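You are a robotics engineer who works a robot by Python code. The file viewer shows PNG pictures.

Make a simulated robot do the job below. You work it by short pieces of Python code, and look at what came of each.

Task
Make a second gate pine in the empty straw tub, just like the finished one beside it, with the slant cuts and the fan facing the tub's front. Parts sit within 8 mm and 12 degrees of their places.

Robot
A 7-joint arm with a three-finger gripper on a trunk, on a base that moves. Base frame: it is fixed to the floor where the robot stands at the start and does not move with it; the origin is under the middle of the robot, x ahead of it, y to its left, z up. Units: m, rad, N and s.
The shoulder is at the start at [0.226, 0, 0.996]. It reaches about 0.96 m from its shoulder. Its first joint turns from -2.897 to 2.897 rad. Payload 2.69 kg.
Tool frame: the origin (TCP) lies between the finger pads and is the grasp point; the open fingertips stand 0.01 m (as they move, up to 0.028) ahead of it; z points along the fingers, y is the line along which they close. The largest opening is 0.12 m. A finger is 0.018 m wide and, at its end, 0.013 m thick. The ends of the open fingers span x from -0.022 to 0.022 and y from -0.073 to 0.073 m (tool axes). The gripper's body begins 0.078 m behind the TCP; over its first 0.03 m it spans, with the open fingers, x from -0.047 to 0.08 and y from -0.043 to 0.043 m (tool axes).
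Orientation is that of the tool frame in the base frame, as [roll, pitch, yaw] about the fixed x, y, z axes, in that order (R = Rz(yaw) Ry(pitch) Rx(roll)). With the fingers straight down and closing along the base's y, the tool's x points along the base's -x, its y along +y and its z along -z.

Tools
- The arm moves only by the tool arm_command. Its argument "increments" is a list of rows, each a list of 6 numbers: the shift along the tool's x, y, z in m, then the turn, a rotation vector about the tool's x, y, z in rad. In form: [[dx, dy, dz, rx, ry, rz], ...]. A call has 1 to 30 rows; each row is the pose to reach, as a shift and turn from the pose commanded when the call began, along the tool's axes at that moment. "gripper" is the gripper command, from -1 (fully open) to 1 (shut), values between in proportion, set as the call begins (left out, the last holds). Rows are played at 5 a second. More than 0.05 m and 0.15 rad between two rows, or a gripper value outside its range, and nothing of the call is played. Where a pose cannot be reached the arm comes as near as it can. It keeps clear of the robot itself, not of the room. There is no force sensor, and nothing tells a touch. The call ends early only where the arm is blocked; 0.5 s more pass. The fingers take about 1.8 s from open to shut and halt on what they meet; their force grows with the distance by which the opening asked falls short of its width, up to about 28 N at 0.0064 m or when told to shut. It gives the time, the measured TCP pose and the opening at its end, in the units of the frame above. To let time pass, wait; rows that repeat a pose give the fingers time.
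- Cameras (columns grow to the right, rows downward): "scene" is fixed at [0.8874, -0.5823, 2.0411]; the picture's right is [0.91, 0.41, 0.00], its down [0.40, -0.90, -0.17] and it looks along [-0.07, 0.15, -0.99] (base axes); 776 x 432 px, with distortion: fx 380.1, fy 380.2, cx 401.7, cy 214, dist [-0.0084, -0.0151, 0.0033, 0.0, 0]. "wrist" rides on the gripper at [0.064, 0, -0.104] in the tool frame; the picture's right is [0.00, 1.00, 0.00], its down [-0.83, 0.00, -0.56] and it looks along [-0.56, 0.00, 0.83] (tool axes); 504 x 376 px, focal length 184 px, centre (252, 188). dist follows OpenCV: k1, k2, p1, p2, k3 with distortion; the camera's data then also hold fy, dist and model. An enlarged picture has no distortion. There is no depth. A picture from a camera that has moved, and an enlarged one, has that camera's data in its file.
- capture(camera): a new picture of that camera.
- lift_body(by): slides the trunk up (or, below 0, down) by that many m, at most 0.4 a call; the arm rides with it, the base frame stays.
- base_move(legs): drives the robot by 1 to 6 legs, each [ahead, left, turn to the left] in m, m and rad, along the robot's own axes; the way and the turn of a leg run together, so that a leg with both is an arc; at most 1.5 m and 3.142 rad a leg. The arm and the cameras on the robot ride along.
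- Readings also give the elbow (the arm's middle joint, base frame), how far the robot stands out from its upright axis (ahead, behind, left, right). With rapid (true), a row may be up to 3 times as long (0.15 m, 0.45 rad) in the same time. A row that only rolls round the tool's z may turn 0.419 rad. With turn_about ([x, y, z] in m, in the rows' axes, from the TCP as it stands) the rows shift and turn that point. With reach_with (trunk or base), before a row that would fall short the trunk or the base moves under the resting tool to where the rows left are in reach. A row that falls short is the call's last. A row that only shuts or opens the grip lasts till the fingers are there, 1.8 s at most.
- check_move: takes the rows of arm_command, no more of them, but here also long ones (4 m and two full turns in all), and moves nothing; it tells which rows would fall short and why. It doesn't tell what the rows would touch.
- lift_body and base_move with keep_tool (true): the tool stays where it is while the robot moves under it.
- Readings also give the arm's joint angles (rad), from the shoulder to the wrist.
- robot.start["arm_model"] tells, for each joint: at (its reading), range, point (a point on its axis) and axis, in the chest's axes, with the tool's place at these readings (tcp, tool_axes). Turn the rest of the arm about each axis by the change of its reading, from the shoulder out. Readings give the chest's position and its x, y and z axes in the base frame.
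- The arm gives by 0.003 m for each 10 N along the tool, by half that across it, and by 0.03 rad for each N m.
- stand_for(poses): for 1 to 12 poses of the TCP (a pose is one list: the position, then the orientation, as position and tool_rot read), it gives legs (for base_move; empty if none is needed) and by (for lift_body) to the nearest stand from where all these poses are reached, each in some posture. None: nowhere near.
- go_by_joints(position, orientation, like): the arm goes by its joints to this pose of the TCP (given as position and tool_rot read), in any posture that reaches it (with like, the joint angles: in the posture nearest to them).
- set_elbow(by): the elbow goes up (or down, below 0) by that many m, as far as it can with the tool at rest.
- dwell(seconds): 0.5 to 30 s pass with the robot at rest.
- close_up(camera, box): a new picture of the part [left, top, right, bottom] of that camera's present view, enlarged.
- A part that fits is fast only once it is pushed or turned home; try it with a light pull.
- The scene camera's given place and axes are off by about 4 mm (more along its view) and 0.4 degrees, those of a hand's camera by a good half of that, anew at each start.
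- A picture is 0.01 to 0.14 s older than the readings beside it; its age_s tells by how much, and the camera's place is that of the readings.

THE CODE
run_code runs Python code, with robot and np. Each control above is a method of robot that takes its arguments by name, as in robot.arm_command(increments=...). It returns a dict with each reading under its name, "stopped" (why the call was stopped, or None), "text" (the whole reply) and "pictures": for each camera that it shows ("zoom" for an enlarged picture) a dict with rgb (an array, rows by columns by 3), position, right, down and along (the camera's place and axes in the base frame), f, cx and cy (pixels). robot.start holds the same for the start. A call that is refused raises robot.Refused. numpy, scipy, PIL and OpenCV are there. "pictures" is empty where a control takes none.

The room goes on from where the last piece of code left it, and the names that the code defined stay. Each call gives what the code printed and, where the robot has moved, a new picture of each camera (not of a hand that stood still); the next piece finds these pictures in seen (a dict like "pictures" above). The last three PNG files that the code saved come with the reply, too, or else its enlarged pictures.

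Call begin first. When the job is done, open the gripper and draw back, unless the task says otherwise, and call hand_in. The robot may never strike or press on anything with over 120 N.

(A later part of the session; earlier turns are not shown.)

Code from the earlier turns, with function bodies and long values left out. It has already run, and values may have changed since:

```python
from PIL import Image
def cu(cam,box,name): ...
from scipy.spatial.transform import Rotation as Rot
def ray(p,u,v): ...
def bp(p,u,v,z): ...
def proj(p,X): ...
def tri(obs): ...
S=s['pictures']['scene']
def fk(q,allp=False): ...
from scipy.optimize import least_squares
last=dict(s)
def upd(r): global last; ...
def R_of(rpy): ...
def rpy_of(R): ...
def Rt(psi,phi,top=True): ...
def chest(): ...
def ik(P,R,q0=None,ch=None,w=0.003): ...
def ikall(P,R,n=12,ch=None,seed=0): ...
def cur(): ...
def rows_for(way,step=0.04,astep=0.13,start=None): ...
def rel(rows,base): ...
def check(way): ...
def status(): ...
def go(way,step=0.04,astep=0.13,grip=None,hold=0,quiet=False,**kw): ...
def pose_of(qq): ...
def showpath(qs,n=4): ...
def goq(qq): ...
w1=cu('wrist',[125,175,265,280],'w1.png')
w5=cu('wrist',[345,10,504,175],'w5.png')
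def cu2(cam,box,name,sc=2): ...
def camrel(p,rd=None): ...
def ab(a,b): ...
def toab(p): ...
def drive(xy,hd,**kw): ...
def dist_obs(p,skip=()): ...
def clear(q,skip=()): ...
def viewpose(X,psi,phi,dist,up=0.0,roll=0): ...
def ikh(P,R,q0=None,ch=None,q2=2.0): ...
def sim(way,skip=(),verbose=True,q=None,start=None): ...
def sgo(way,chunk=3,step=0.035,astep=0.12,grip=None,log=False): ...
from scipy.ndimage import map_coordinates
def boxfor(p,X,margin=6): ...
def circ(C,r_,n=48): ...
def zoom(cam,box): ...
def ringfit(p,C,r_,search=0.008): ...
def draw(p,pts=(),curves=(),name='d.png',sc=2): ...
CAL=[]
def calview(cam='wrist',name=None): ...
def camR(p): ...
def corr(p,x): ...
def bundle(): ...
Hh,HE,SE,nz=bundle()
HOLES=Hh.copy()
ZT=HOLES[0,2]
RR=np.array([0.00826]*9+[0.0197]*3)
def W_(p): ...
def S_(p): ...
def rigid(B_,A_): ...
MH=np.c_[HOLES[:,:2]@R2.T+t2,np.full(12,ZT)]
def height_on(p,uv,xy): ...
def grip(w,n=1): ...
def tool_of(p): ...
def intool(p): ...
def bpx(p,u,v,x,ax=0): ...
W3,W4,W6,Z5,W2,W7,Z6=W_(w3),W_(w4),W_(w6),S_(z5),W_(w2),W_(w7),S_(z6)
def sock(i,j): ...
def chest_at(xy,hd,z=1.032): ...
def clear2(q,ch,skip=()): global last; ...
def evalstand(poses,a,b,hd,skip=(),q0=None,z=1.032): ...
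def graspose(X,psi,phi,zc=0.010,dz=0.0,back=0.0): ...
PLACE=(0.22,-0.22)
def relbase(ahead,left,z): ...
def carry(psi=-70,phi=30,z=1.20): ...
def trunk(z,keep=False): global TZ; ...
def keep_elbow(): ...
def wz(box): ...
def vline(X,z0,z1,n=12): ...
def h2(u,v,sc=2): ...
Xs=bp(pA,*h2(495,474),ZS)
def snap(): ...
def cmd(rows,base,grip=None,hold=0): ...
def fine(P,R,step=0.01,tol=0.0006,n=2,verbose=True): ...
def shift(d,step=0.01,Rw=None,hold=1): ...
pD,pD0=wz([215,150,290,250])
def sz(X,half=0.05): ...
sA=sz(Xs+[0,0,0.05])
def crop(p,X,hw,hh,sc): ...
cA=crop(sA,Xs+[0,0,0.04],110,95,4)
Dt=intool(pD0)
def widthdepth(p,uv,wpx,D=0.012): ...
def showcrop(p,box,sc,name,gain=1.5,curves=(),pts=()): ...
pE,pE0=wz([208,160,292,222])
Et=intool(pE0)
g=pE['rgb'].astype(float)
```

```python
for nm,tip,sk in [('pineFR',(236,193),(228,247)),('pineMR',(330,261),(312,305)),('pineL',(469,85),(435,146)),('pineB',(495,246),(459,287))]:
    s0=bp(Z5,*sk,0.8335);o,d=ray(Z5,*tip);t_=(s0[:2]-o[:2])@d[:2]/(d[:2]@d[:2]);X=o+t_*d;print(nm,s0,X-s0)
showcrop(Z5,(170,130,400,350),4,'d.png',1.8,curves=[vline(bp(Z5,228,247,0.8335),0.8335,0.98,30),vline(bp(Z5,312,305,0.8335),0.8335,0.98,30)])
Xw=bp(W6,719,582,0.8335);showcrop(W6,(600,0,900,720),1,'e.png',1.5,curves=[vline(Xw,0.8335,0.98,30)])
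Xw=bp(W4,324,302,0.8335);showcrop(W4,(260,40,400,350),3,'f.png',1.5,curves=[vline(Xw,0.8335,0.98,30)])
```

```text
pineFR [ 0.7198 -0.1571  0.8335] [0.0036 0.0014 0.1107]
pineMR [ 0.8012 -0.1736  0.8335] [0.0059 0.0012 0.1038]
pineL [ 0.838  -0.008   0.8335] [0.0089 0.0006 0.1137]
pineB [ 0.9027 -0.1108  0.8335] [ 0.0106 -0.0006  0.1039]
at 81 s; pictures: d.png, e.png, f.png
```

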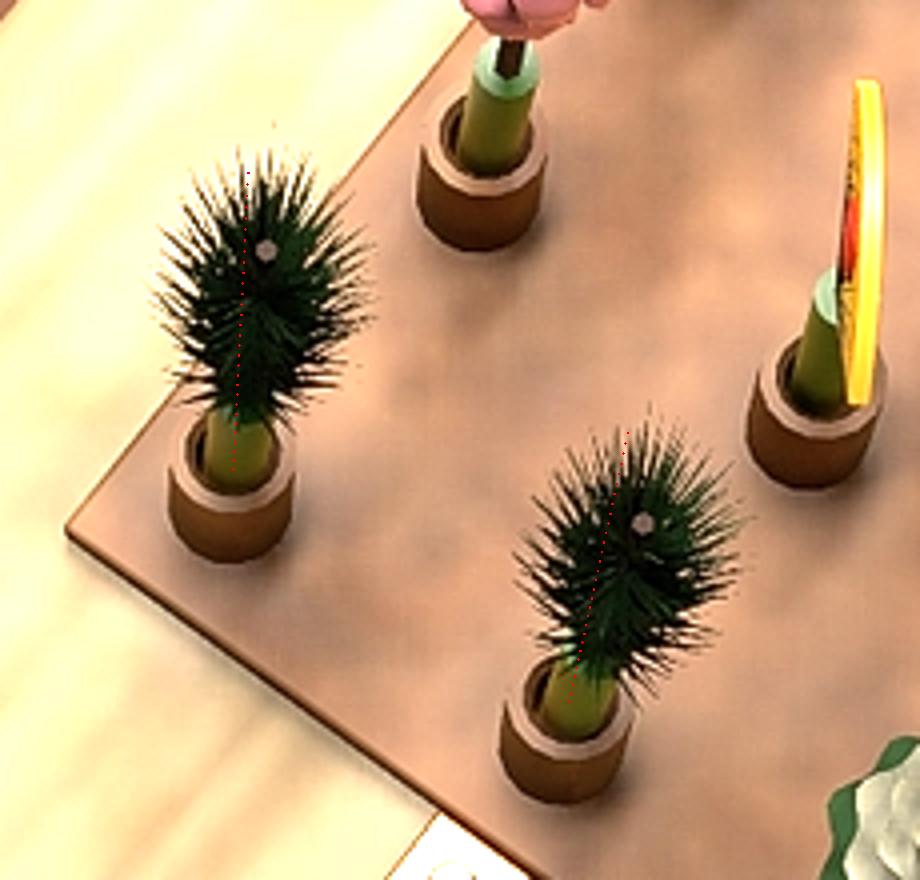

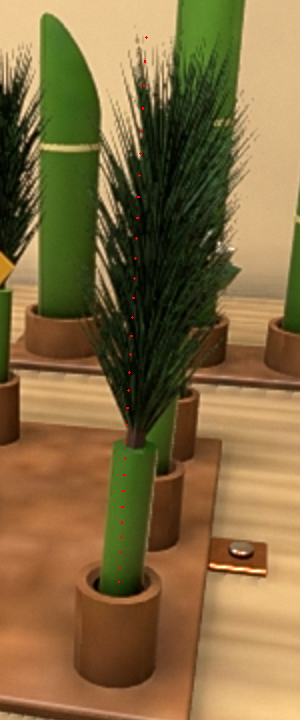

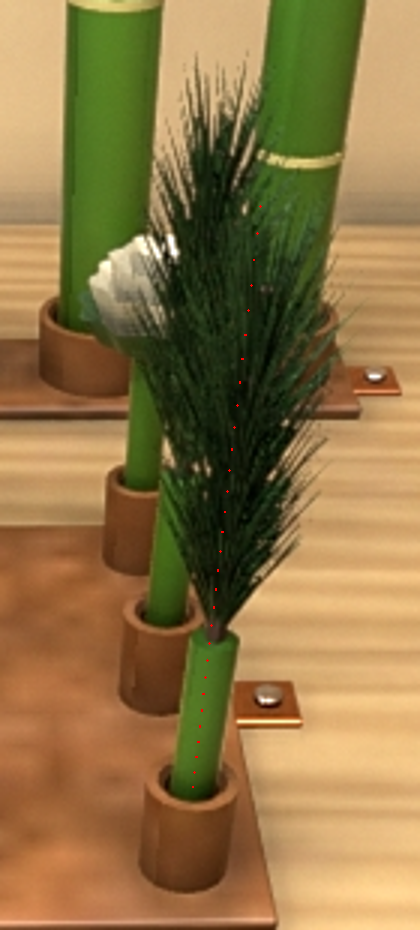

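```python
def stemfit(side,topnear,botnear,D=0.0131,L=0.070,sL=0.002,x0=None):
    # lists of (picture in tool frame,u,v)
    def f(x):
        T_,B_=x[:3],x[3:];ax=(T_-B_)/np.linalg.norm(T_-B_);res=[(np.linalg.norm(T_-B_)-L)/sL]
        for p,u,v in side:
            o,d=ray(p,u,v);n=np.cross(d,ax);n/=np.linalg.norm(n);res.append((abs((B_-o)@n)-D/2)/0.00008)
        for lst,C in((topnear,T_),(botnear,B_)):
            for p,u,v in lst:
                o,d=ray(p,u,v);X=o+d*((C-o)@ax)/(d@ax);res.append((np.linalg.norm(X-C)-D/2)/0.00015)
        return np.array(res)
    o=least_squares(f,[0.010,0,0.009,-0.051,0,0.04] if x0 is None else x0,x_scale=0.001)
    T_,B_=o.x[:3],o.x[3:];ax=(T_-B_)/np.linalg.norm(T_-B_)
    print('top',T_,'bottom',B_,'L',round(np.linalg.norm(T_-B_),4),'pitch for upright',np.degrees(np.arctan2(-ax[2],ax[0])).round(1),'side tilt',np.degrees(np.arcsin(ax[1])).round(1),'res',o.fun.round(1))
    return B_,ax
def E3(u,v): a,b=h2(u,v,3);return (Et,a+180,b)
def D2(u,v): return (Dt,*h2(u,v))
TIP,AX=stemfit([D2(409,80),D2(549,80),E3(116,795),E3(352,795),E3(92,570),E3(358,570),E3(368,200)],[D2(475,127),D2(430,112),D2(525,115)],[E3(228,886),E3(170,872),E3(290,872)])
sgo([(tool_of(snap())[0]+[0,0,0.2],None)])
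trunk(1.032)
sgo([carry()]);status()
drive(ab(*PLACE),-13.6)
```

```text
top [ 0.0097 -0.0006  0.0094] bottom [-0.0508  0.0009  0.0372] L 0.0666 pitch for upright 24.7 side tilt -1.3 res [-1.7 -0.5 -1.5  0.6  0.6  0.3  0.6  0.6 -0.2 -0.4  0.7 -0.3  0.5 -0.5]
t 91.8 P [0.8671 0.0385 1.2022] rpy [ 3.141 -1.044 -1.223] open 0.0133 
 q [-0.871  1.798  1.002  1.714  1.241  1.033 -0.019] elbow [0.6667, 0.5125, 1.1331] chest [0.2707, 0.3556, 1.0355] stopped None
base [0.1634, -0.2588, -0.219] [ 0.2197 -0.2131] None
t 97.3 P [ 0.8908 -0.5899  1.2025] rpy [ 3.14  -1.047 -1.202] open 0.0133 
 q [-0.871  1.798  1.002  1.714  1.241  1.033 -0.019] elbow [0.68, -0.121, 1.1351] chest [0.2885, -0.2853, 1.0338] stopped None
at 97 s; pictures: scene, wrist
```

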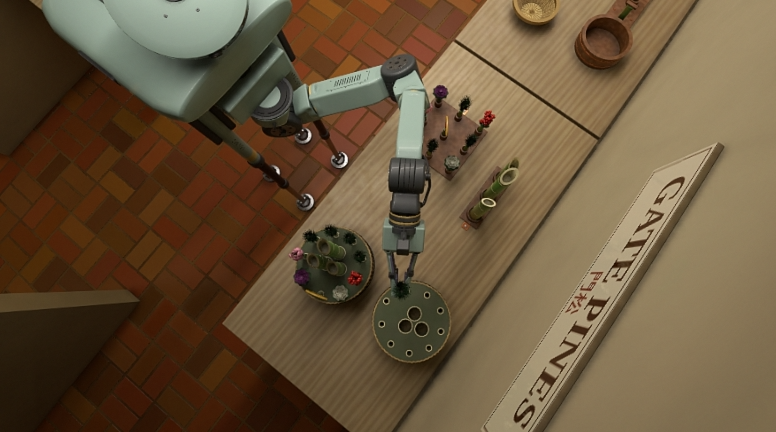

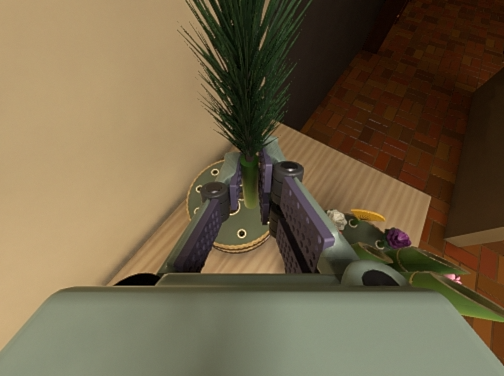

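```python
def upright(psi,ax):
    phi=np.degrees(np.arctan2(-ax[2],ax[0]));R=Rt(psi,phi);a=R@ax
    v=np.cross(a,[0,0,1]);return Rot.from_rotvec(v/np.linalg.norm(v)*np.arcsin(np.linalg.norm(v))).as_matrix()@R if np.linalg.norm(v)>1e-6 else R
def tippose(X,R,tip): return np.array(X)-R@tip,R
FREE=set(range(12))
def tubfix(idx=None,verbose=True,minok=30):
    p0=snap();pc=W_(p0);use=[]
    for i in (FREE if idx is None else idx):
        u,v=proj(pc,HOLES[i])[0]
        if 10<u<494 and 10<v<268 and (HOLES[i]-pc['position'])@pc['along']>0.03: use.append(i)
    box=boxfor(pc,np.concatenate([circ(HOLES[i],RR[i]+0.006,12) for i in use]),3)
    pz0=zoom('wrist',box);pz=W_(pz0);obs={}
    for i in use:
        f=ringfit(pz,HOLES[i],RR[i],0.005)
        if f and f[2]>=minok and f[3]<0.25 and abs(f[1]/RR[i]-1)<0.04: obs[i]=f
    ii=list(obs);uv=np.array([proj(pz,obs[i][0])[0] for i in ii])
    if len(ii)<2: print('few rings',ii)
    def f(x): return np.r_[((proj(corr(pz,x),HOLES[ii])-uv)/0.25).ravel(),x[:3]/0.0015,x[3:]/0.002]
    o=least_squares(f,np.zeros(6),x_scale=0.001,loss='soft_l1',f_scale=2)
    pf=corr(pz,o.x);Gt=intool(pz0);Rw=camR(pf)@camR(Gt).T;Pw=pf['position']-Rw@Gt['position']
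    if verbose: print('rings',ii,'corr',o.x,'res',np.abs(o.fun[:-6]).max().round(1))
    return Pw,Rw,o.x
def fixed(box,x):
    p0=zoom('wrist',box);return corr(W_(p0),x),intool(p0)
def cyl(B_,ax,r_,n=36):
    a=np.cross(ax,[0,1,0.3]);a/=np.linalg.norm(a);b=np.cross(ax,a);th=np.linspace(0,2*np.pi,n,endpoint=False)
    return B_+r_*(np.outer(np.cos(th),a)+np.outer(np.sin(th),b))
hole=5;RP=upright(-72,AX)
way=[tippose(HOLES[hole]+[0,0,0.10],RP,TIP),tippose(HOLES[hole]+[0,0,0.02],RP,TIP)]
sim(way,skip=('tub',));sgo(way);status()
Pw,Rw,xf=tubfix();print('tip - hole',Pw+Rw@TIP-HOLES[hole],'axis',Rw@AX)
pF,Ft=fixed([208,170,292,232],xf)
draw(pF,[HOLES[hole],Pw+Rw@TIP],[circ(HOLES[hole],RR[hole]),cyl(Pw+Rw@TIP,Rw@AX,0.00655)],'d.png')
```

```text
sim: err 0.0 clear (0.073, 'fore', 'model') q [-0.46  1.98  1.92  1.43  0.33  0.26  0.87] elbow [ 0.72 -0.26  1.17]
t 104.8 P [ 0.9866 -0.7484  0.994 ] rpy [-3.08  -1.142 -1.313] open 0.0133 
 q [-0.452  2.051  2.     1.454 -0.028  0.234  1.152] elbow [0.7104, -0.2657, 1.1869] chest [0.2894, -0.2872, 1.0336] stopped None
few rings [5]
rings [5] corr [ 0.001  -0.0007  0.0001  0.0002  0.0003 -0.    ] res 0.0
tip - hole [-0.0026  0.0012  0.021 ] axis [-0.004  0.001  1.   ]
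at 105 s; pictures: scene, wrist, d.png
```

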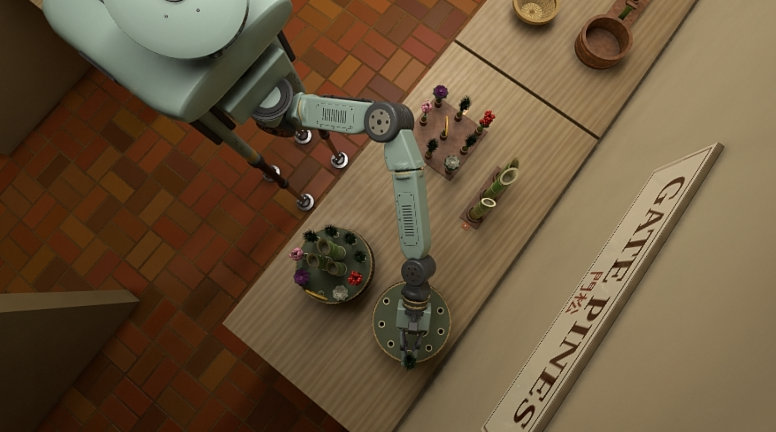

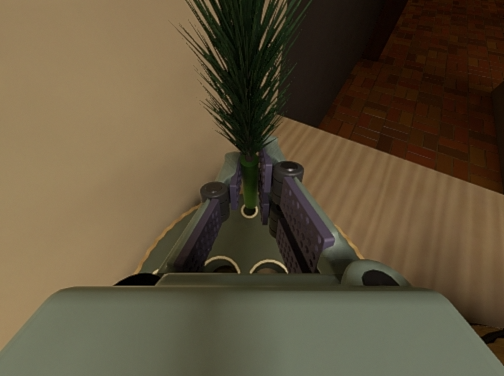

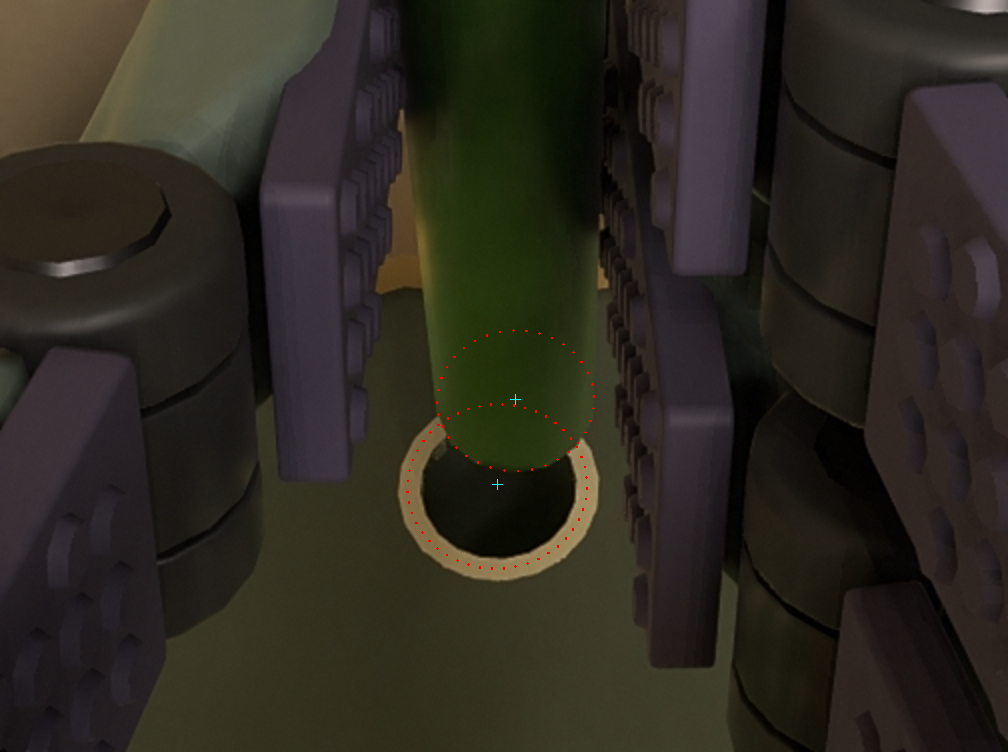

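```python
def tubfix(idx=None,verbose=True,minok=22):
    p0=snap();pc=W_(p0);use=[]
    for i in (FREE if idx is None else idx):
        u,v=proj(pc,HOLES[i])[0]
        if 10<u<494 and 10<v<268 and (HOLES[i]-pc['position'])@pc['along']>0.03: use.append(i)
    box=boxfor(pc,np.concatenate([circ(HOLES[i],RR[i]+0.008,12) for i in use]),3)
    pz0=zoom('wrist',box);pz=W_(pz0);obs={}
    for i in use:
        f=ringfit(pz,HOLES[i],RR[i],0.005)
        if f and f[2]>=minok and f[3]<0.25 and abs(f[1]/RR[i]-1)<0.04: obs[i]=f
    ii=list(obs)
    if not ii: raise RuntimeError('no ring seen')
    uv=np.concatenate([proj(pz,circ(obs[i][0],obs[i][1],4)) for i in ii]);X=np.concatenate([circ(HOLES[i],RR[i],4) for i in ii])
    def f(x): return np.r_[((proj(corr(pz,x),X)-uv)/0.35).ravel(),x[:3]/0.0012,x[3:]/0.002]
    o=least_squares(f,np.zeros(6),x_scale=0.001,loss='soft_l1',f_scale=2)
    pf=corr(pz,o.x);Gt=intool(pz0);Rw=camR(pf)@camR(Gt).T;Pw=pf['position']-Rw@Gt['position']
    if verbose: print('rings',[(i,obs[i][2],round(obs[i][1]*1e3,2)) for i in ii],'corr',o.x[:3]*1e3,'res',np.abs(o.fun[:-6]).max().round(1))
    return Pw,Rw,o.x
def servo(hole,h,R,tip,ax,idx=None,n=4,tol=0.0005):
    for k in range(n+1):
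        Pw,Rw,xf=tubfix([hole] if idx is None else idx);e=Pw+Rw@tip-HOLES[hole]-[0,0,h]
        print('  tip err mm',(e*1e3).round(1),'axis',Rw@ax)
        if (np.linalg.norm(e[:2])<tol and abs(e[2])<0.0015) or k==n: break
        Rg=R if np.linalg.norm(Rot.from_matrix(R@Rw.T).as_rotvec())>0.012 else Rw
        cmd(rows_for([tippose(HOLES[hole]+[0,0,h],Rg,tip)],0.008,0.05,(Pw,Rw)),(Pw,Rw),hold=1)
    return Pw,Rw,xf
def look(hole,Pw,Rw,xf,tip,ax,rad=0.00655,box=(208,165,292,227),name='d.png'):
    pF,Ft=fixed(box,xf);pF=dict(pF);pF['rgb']=np.clip(pF['rgb']*1.4,0,255).astype(np.uint8)
    draw(pF,[],[circ(HOLES[hole],RR[hole]),cyl(Pw+Rw@tip,Rw@ax,rad)],name)
Pw,Rw,xf=servo(hole,0.012,RP,TIP,AX)
Pw,Rw,xf=servo(hole,0.005,RP,TIP,AX)
look(hole,Pw,Rw,xf,TIP,AX)
```

```text
rings [(5, 35, np.float64(8.22))] corr [ 0.792  -0.7986 -0.5307] res 0.1
  tip err mm [-2.6  1.4  9.6] axis [-0.004   0.0013  1.    ]
rings [(5, 35, np.float64(8.36))] corr [-0.0694 -1.2451  3.112 ] res 0.3
  tip err mm [-0.3 -1.1 -3.5] axis [-0.0041  0.0013  1.    ]
rings [(5, 35, np.float64(8.32))] corr [ 1.0695 -1.0842  1.9417] res 0.2
  tip err mm [-0.   0.6  1.1] axis [-0.0048  0.      1.    ]
rings [(5, 35, np.float64(8.31))] corr [ 1.0153 -1.0319  1.6958] res 0.2
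  tip err mm [-0.   0.4  0.9] axis [-0.0049  0.0003  1.    ]
rings [(5, 35, np.float64(8.31))] corr [ 1.0154 -1.0325  1.6975] res 0.2
  tip err mm [-0.   0.4  7.9] axis [-0.0049  0.0003  1.    ]
rings [(5, 34, np.float64(8.36))] corr [ 0.5716 -0.9798  2.7468] res 0.2
  tip err mm [ 0.1 -1.3 -1.4] axis [-0.0053  0.0008  1.    ]
rings [(5, 34, np.float64(8.42))] corr [ 0.1752 -0.4832  4.0084] res 0.3
  tip err mm [-0.5  0.8  0.3] axis [-0.006   0.0002  1.    ]
rings [(5, 34, np.float64(8.39))] corr [-0.1875 -1.2808  3.7714] res 0.3
  tip err mm [-0.2 -0.4  0.2] axis [-0.0044  0.0005  1.    ]
at 108 s; pictures: scene, wrist, d.png
```

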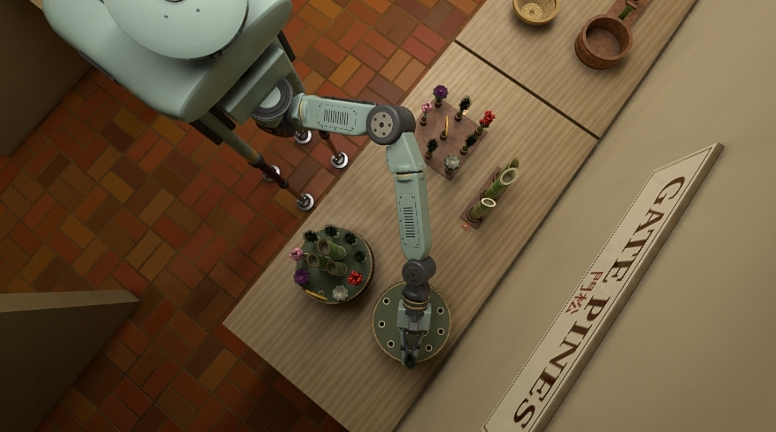

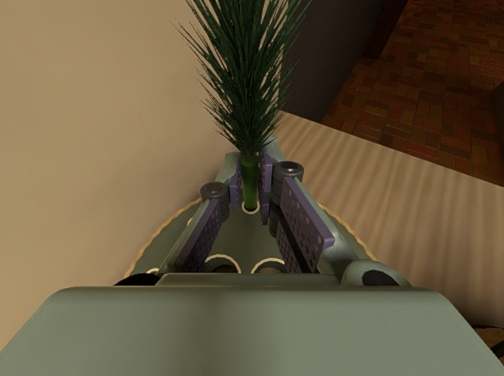

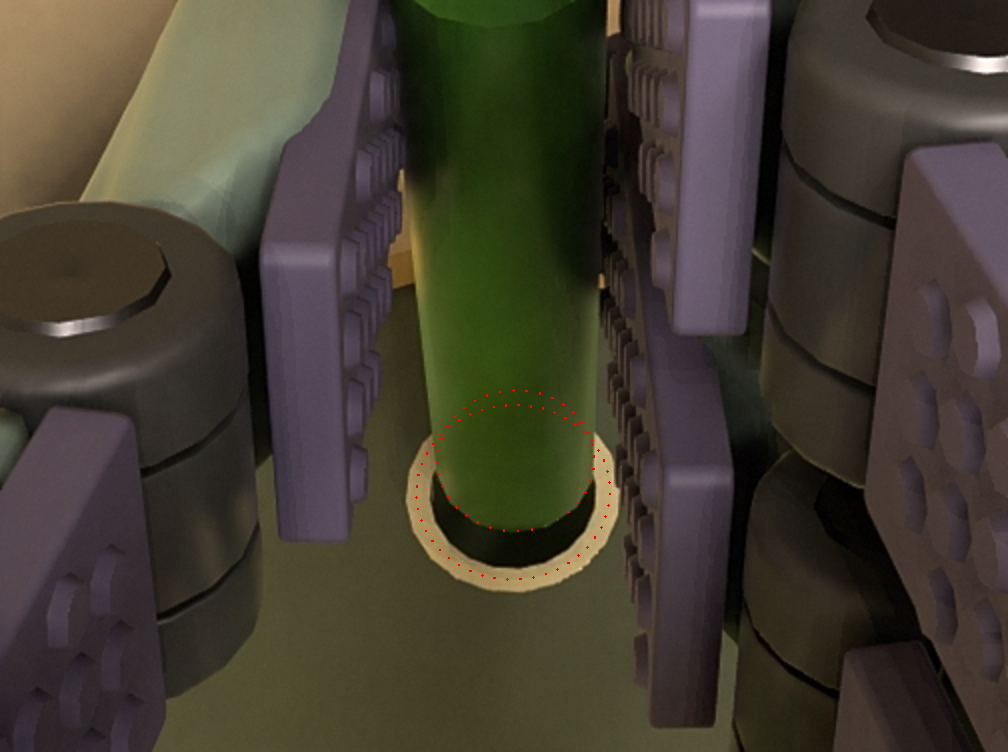

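```python
def ringfit2(p,C,r_,search=0.005,arc=None):
    g=p['rgb'].astype(float);g=g[...,0]*0.5+g[...,1]*0.5
    def samp(X):
        uv=proj(p,X.reshape(-1,3));return map_coordinates(g,[uv[:,1],uv[:,0]],order=1,cval=0).reshape(X.shape[:-1])
    th=np.linspace(0,2*np.pi,72,endpoint=False);U=np.c_[np.cos(th),np.sin(th),0*th]
    gs=np.arange(-search,search+1e-6,0.0004);G=np.array([[a,b,0] for a in gs for b in gs])
    sc=samp(C+G[:,None]+r_*U[None])-np.maximum(samp(C+G[:,None]+(r_+0.002)*U[None]),samp(C+G[:,None]+(r_-0.002)*U[None]))
    sc=np.clip(sc,-10,50).mean(1);C=C+G[np.argmax(sc)]
    for it in range(2):
        rs=r_+np.linspace(-0.0024,0.0024,49)
        I=samp(C+rs[None,:,None]*U[:,None,:]);hi=I[:,18:31].max(1);lo_i=I[:,:4].mean(1);lo_o=I[:,-4:].mean(1)
        ok=(hi-np.maximum(lo_i,lo_o))>0.35*hi
        ok&=hi>0.6*np.percentile(hi,80)
        if ok.sum()<14: return None
        ri=rs[24]-((I[:,:24]>((hi+lo_i)/2)[:,None]).sum(1)+0.5)*0.0001;ro=rs[24]+((I[:,25:]>((hi+lo_o)/2)[:,None]).sum(1)+0.5)*0.0001
        rr=(ri+ro)/2;ok&=np.abs((ro-ri)-np.median((ro-ri)[ok]))<0.0004
        o=least_squares(lambda x:(r_+U[ok,0]*x[0]+U[ok,1]*x[1]-rr[ok])*1e3,[0,0],loss='cauchy',f_scale=0.15)
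        C=C+[o.x[0],o.x[1],0]
    return C,r_+np.median(-o.fun)*1e-3,int(ok.sum()),float(np.std(o.fun))
def tubfix(idx=None,verbose=True,minok=20):
    p0=snap();pc=W_(p0);use=[]
    for i in (FREE if idx is None else idx):
        u,v=proj(pc,HOLES[i])[0]
        if 10<u<494 and 10<v<268 and (HOLES[i]-pc['position'])@pc['along']>0.03: use.append(i)
    box=boxfor(pc,np.concatenate([circ(HOLES[i],RR[i]+0.008,12) for i in use]),3)
    pz0=zoom('wrist',box);pz=W_(pz0);obs={}
    for i in use:
        f=ringfit2(pz,HOLES[i],RR[i],0.005)
        if f and f[2]>=minok and f[3]<0.3: obs[i]=f
    ii=list(obs)
    if not ii: raise RuntimeError('no ring seen')
    uv=np.array([proj(pz,obs[i][0])[0] for i in ii]);X=HOLES[ii]
    def f(x): return np.r_[((proj(corr(pz,x),X)-uv)/0.4).ravel(),x[:3]/0.0012,x[3:]/0.002]
    o=least_squares(f,np.zeros(6),x_scale=0.001,loss='soft_l1',f_scale=3)
    pf=corr(pz,o.x);Gt=intool(pz0);Rw=camR(pf)@camR(Gt).T;Pw=pf['position']-Rw@Gt['position']
    if verbose: print('rings',[(i,obs[i][2],round(float(obs[i][1])*1e3,2)) for i in ii],'corr',(o.x[:3]*1e3).round(1),'res',np.abs(o.fun[:-6]).max().round(1),end='')
    return Pw,Rw,o.x
Pw,Rw,xf=servo(hole,0.003,RP,TIP,AX,tol=0.0006)
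look(hole,Pw,Rw,xf,TIP,AX)
```

```text
rings [(5, 43, 8.25)] corr [-0.2 -1.7  0.1] res 0.0  tip err mm [-0.7  1.   5.5] axis [-0.0046  0.0009  1.    ]
rings [(5, 30, 8.26)] corr [-0.1 -0.8  0.1] res 0.0  tip err mm [0.4 1.3 0.1] axis [-0.0068  0.0012  1.    ]
rings [(5, 34, 8.26)] corr [ 1.  -0.3  0. ] res 0.0  tip err mm [ 0.2 -0.4 -0.4] axis [-0.006   0.0019  1.    ]
at 109 s; pictures: scene, wrist, d.png
```

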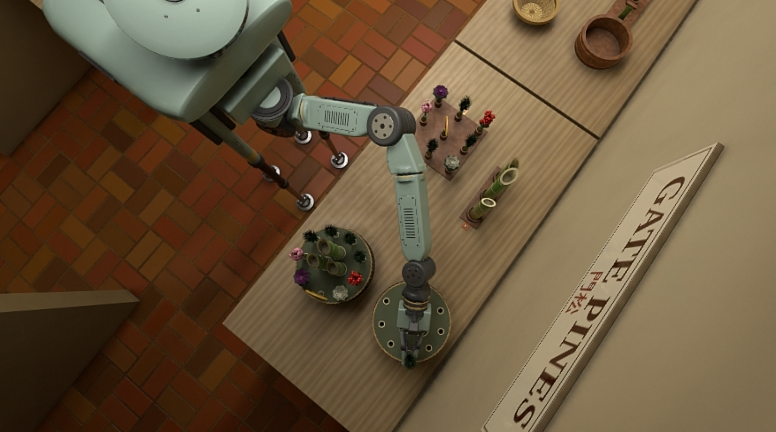

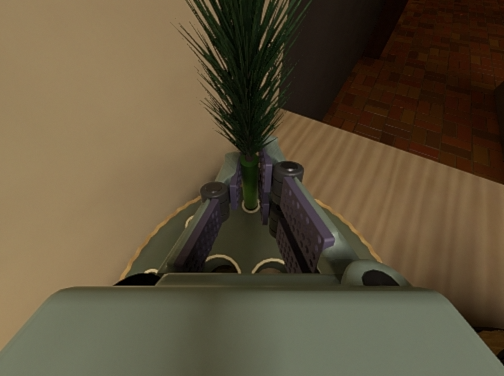

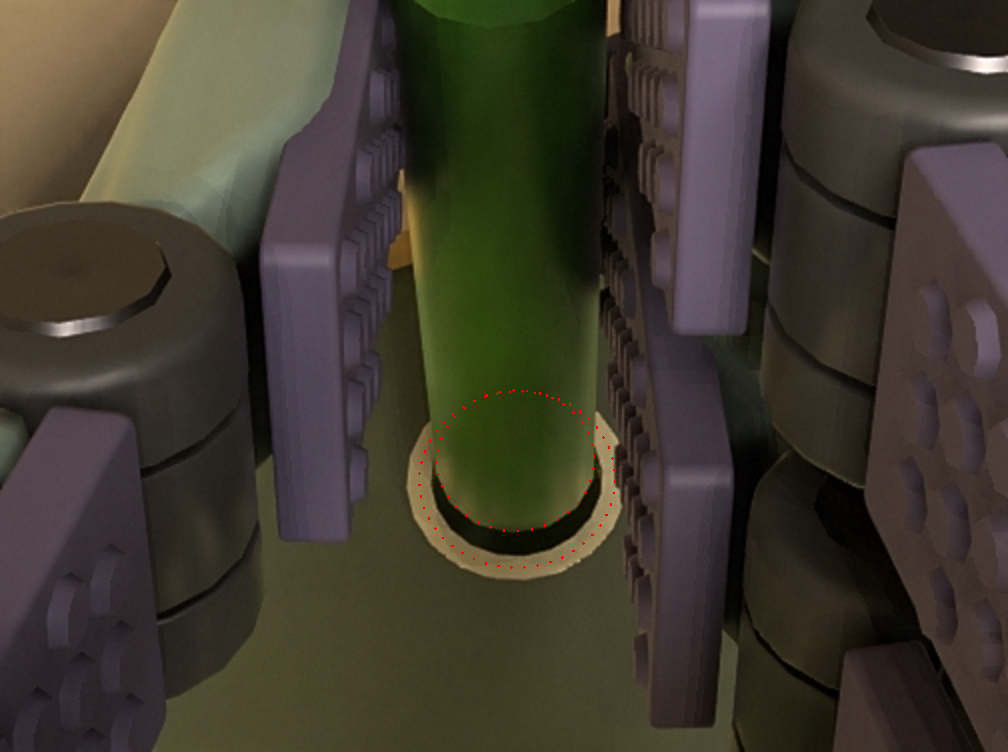

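```python
shift([0,0,-0.009],step=0.003)
Pw,Rw,xf=tubfix([hole]);print(Pw+Rw@TIP-HOLES[hole])
look(hole,Pw,Rw,xf,TIP,AX,box=(208,155,292,217))
```

```text
Traceback (most recent call last):
  File "code47", line 3, in <module>
    Pw,Rw,xf=tubfix([hole]);print(Pw+Rw@TIP-HOLES[hole])
             ~~~~~~^^^^^^^^
  File "code46", line 32, in tubfix
    if not ii: raise RuntimeError('no ring seen')
               ^^^^^^^^^^^^^^^^^^^^^^^^^^^^^^^^^^
RuntimeError: no ring seen
at 110 s; pictures: scene, wrist, 189_zoom.png
```

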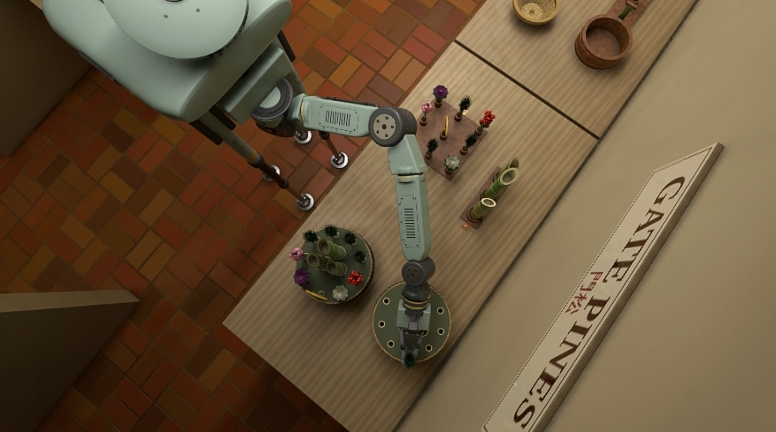

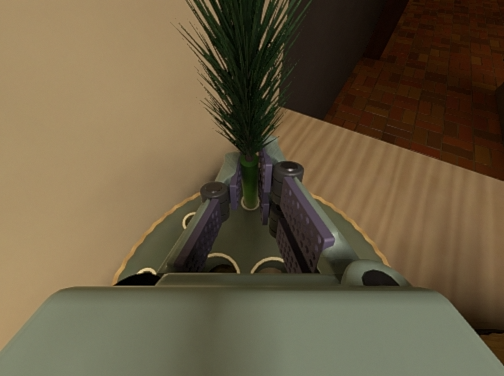

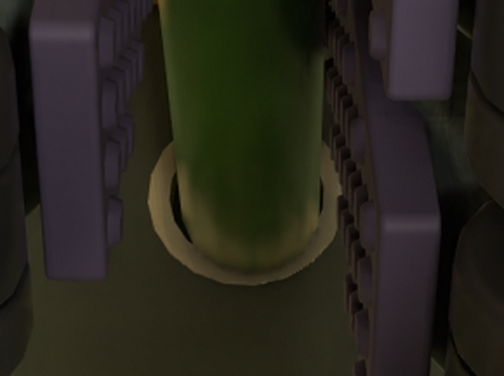

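```python
p0=zoom('wrist',[215,150,290,250]);Pw,Rw=tool_of(p0);print(Pw+Rw@TIP-HOLES[hole])
def pair(a,b,name,box=(170,0,340,300),sc=3,gain=1.6):
    l,t,r_,bb=box;im=np.hstack([a['rgb'][t:bb,l:r_],b['rgb'][t:bb,l:r_]]);im=np.clip(im*gain,0,255).astype(np.uint8)
    Image.fromarray(im).resize((im.shape[1]*sc,im.shape[0]*sc),Image.BICUBIC).save(name)
pair(pD0,p0,'d.png')
```

```text
[ 0.0003  0.0001 -0.005 ]
at 110 s; pictures: d.png
```

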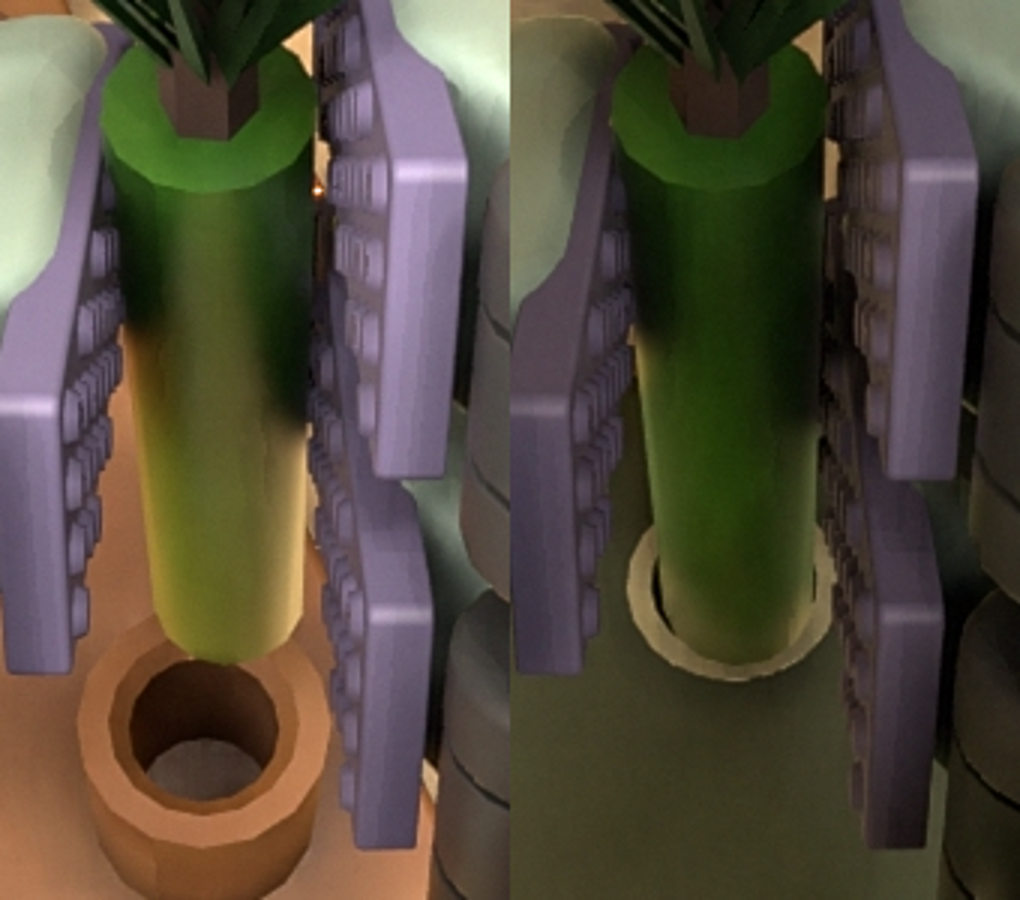

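```python
FW=np.array([np.cos(np.radians(-72)),np.sin(np.radians(-72)),0])
ims=[]
def rec():
    p0=zoom('wrist',[208,160,292,222]);Pw,Rw=tool_of(p0);print('tip-hole',((Pw+Rw@TIP-HOLES[hole])*1e3).round(1));ims.append(p0)
def strip(name='d.png',box=(170,170,350,350),sc=2,gain=2.0,cols=3):
    l,t,r_,bb=box;cs=[a['rgb'][t:bb,l:r_] for a in ims]
    while len(cs)%cols: cs.append(np.zeros_like(cs[0]))
    im=np.vstack([np.hstack(cs[i:i+cols]) for i in range(0,len(cs),cols)]);im=np.clip(im*gain,0,255).astype(np.uint8)
    Image.fromarray(im).resize((im.shape[1]*sc,im.shape[0]*sc),Image.BICUBIC).save(name)
rec();shift([0,0,0.002],step=0.003);rec();shift([0,0,0.002],step=0.003);rec();shift(0.0018*FW);rec();shift([0,0,-0.002]);rec();shift([0,0,-0.002]);rec();strip()
```

```text
tip-hole [ 0.3  0.1 -5. ]
tip-hole [ 0.2  0.1 -4.9]
tip-hole [ 0.4  1.1 -3.4]
tip-hole [-1.  -0.8 -4.1]
tip-hole [-1.2 -2.7 -5.6]
tip-hole [-0.1 -1.4 -8. ]
at 114 s; pictures: scene, wrist, d.png
```

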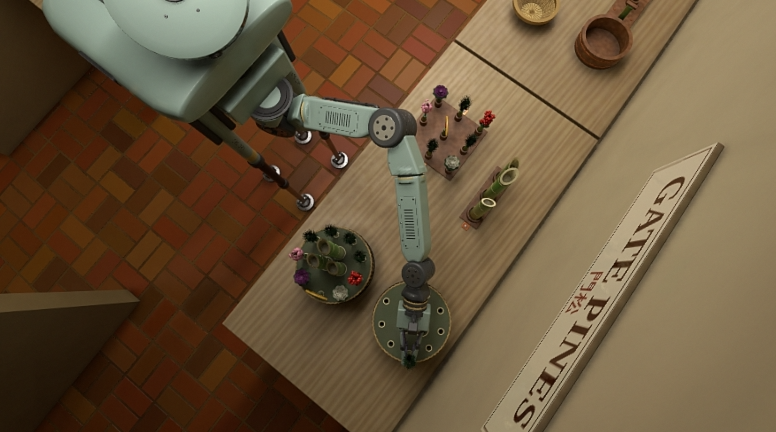

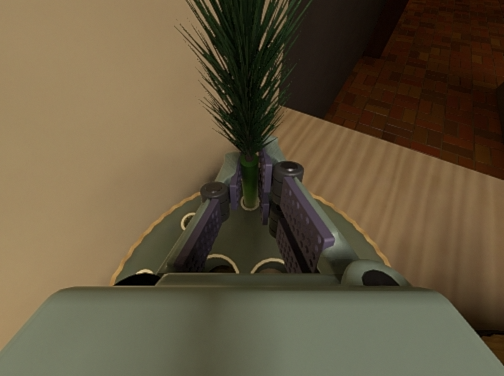

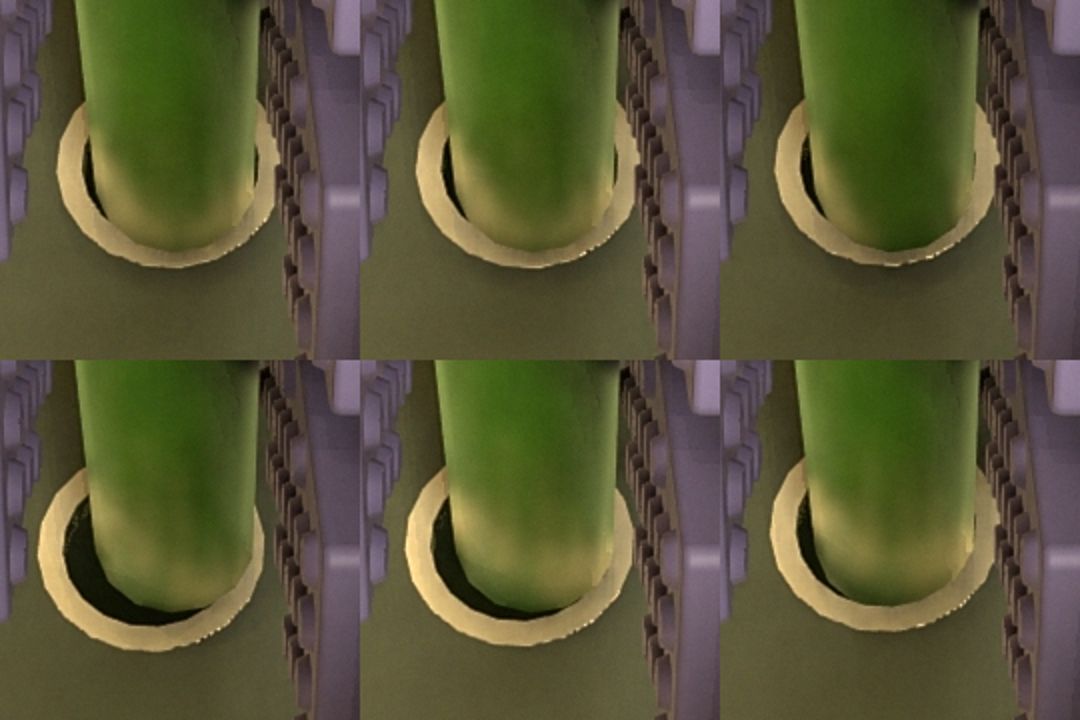

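```python
ims=[];shift([0,0,-0.008],step=0.003);rec();shift([0,0,-0.008],step=0.003);rec();shift([0,0,-0.005],step=0.003);rec()
strip(box=(150,0,370,350))
```

```text
tip-hole [ -0.1  -3.5 -13.7]
tip-hole [ -0.3  -0.9 -21.6]
tip-hole [  1.2  -0.2 -27. ]
at 116 s; pictures: scene, wrist, d.png
```

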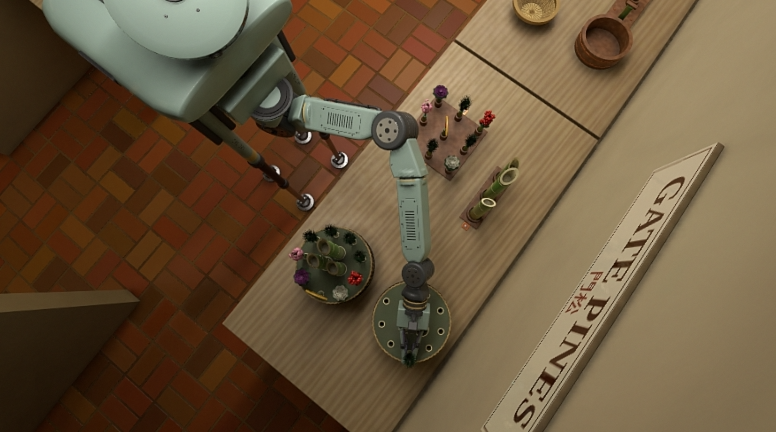

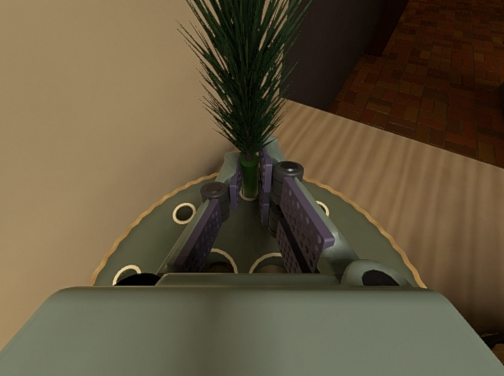

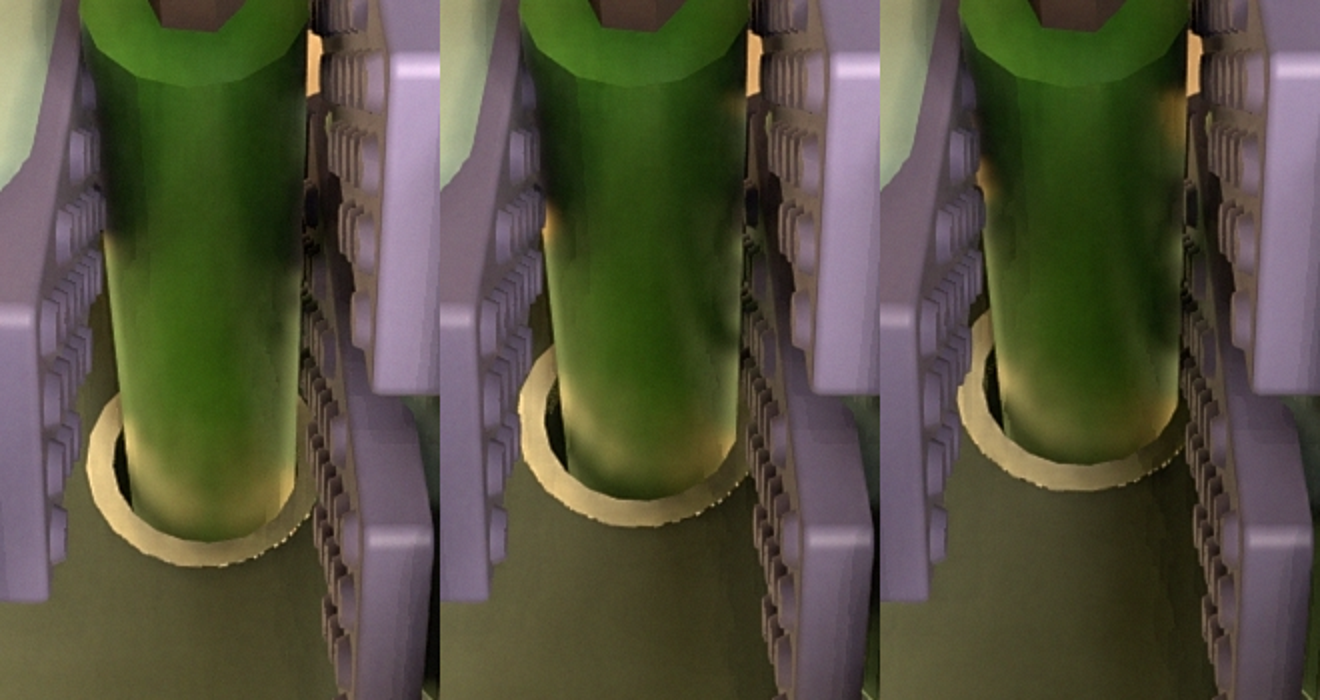

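```python
shift([0,0,-0.002]);grip(0.018);grip(0.032);upd(robot.dwell(seconds=0.5))
shift(-0.05*FW+[0,0,0.008],step=0.012)
shift(-0.05*FW+[0,0,0.02],step=0.025)
grip(0.07)
Pw,Rw,xf=tubfix(set(range(12))-{5})
pF,Ft=fixed([200,60,310,180],xf)
draw(pF,[],[circ(HOLES[hole],RR[hole]),circ(HOLES[hole]+[0,0,0.025],0.0064),vline(HOLES[hole],ZT,ZT+0.12)],'d.png')
```

```text
rings [(4, 72, 8.1), (6, 41, 8.22), (9, 70, 19.45), (10, 72, 19.36), (11, 72, 19.38)] corr [-0.2 -1.1 -1.2] res 0.9
at 123 s; pictures: scene, wrist, d.png
```

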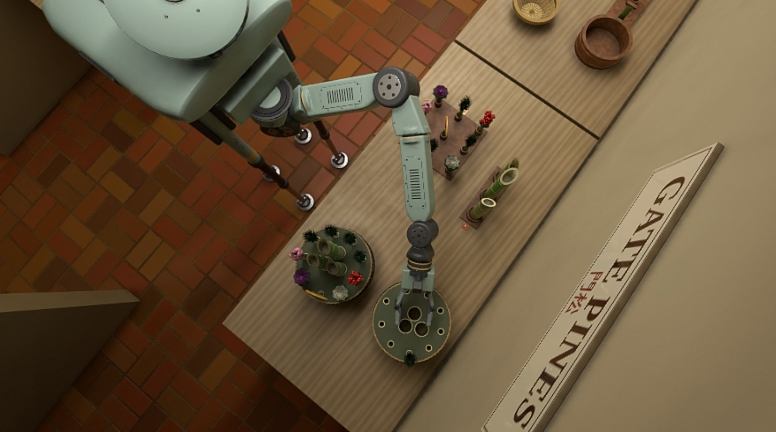

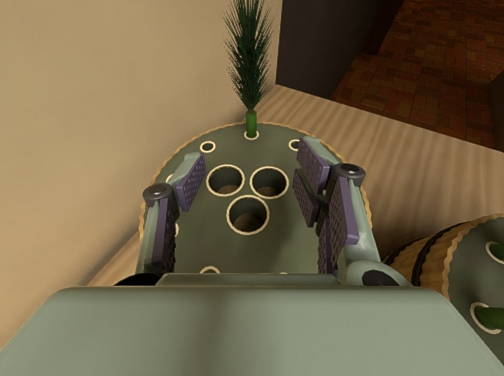

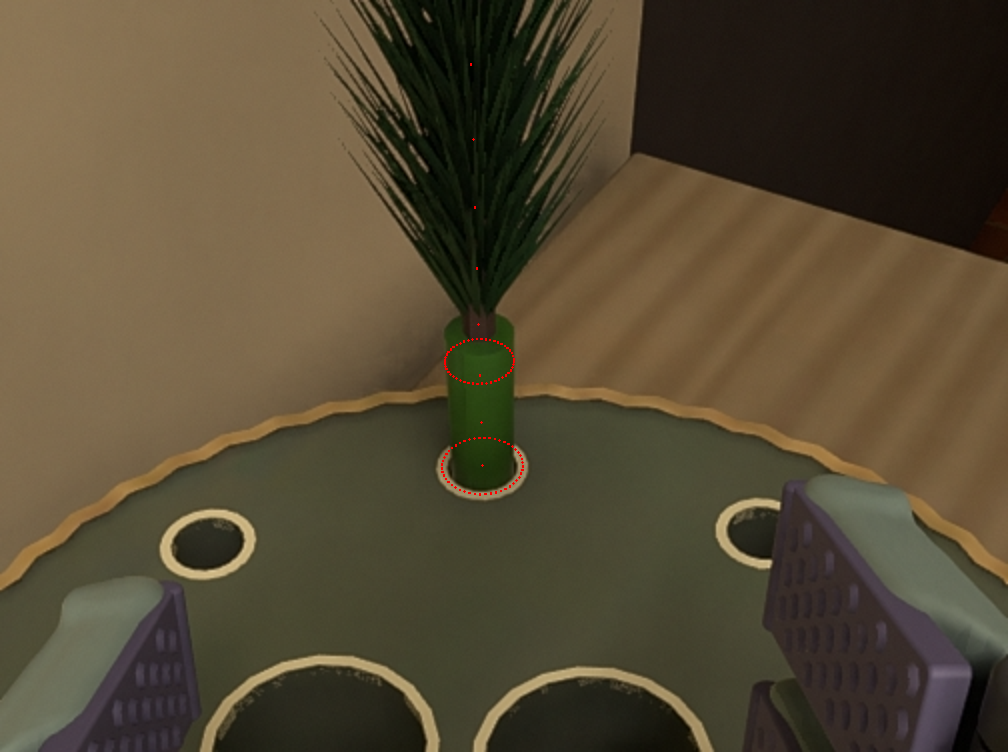

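```python
print('mine',height_on(pF,h2(480,332),HOLES[5])[0]-ZT)
W1,W5=W_(w1),W_(w5)
showcrop(W5,(320,130,504,270),5,'d.png',1.5,curves=[circ(MH[i]+[0,0,h],r_) for i in (2,3,4,5) for h,r_ in ((0,0.00826),(0.03,0.0064))])
showcrop(W1,(290,120,410,340),4,'e.png',1.5,curves=[circ(MH[i]+[0,0,h],r_) for i in (1,8,0) for h,r_ in ((0,0.00826),(0.03,0.0064))])
k=0
for c_ in CAL:
    if c_['cam']!='wrist':continue
    p=corr(corr(c_['p'],nz[k]),HE);k+=1
    print([round(float(ringfit2(p,HOLES[i],RR[i],0.002)[1])*1e3,2) for i in (0,3,5,7,9,11)])
```

```text
mine 0.031178735377721978
[8.21, 8.19, 8.2, 8.2, 19.63, 19.61]
[8.17, 8.2, 8.18, 8.2, 19.59, 19.6]
[8.15, 8.18, 8.17, 8.16, 19.58, 19.58]
[8.15, 8.16, 8.17, 8.18, 19.59, 19.59]
[8.16, 8.18, 8.16, 8.15, 19.58, 19.57]
[8.15, 8.17, 8.18, 8.17, 19.58, 19.6]
[8.17, 8.18, 8.18, 8.18, 19.58, 19.6]
at 123 s; pictures: d.png, e.png
```

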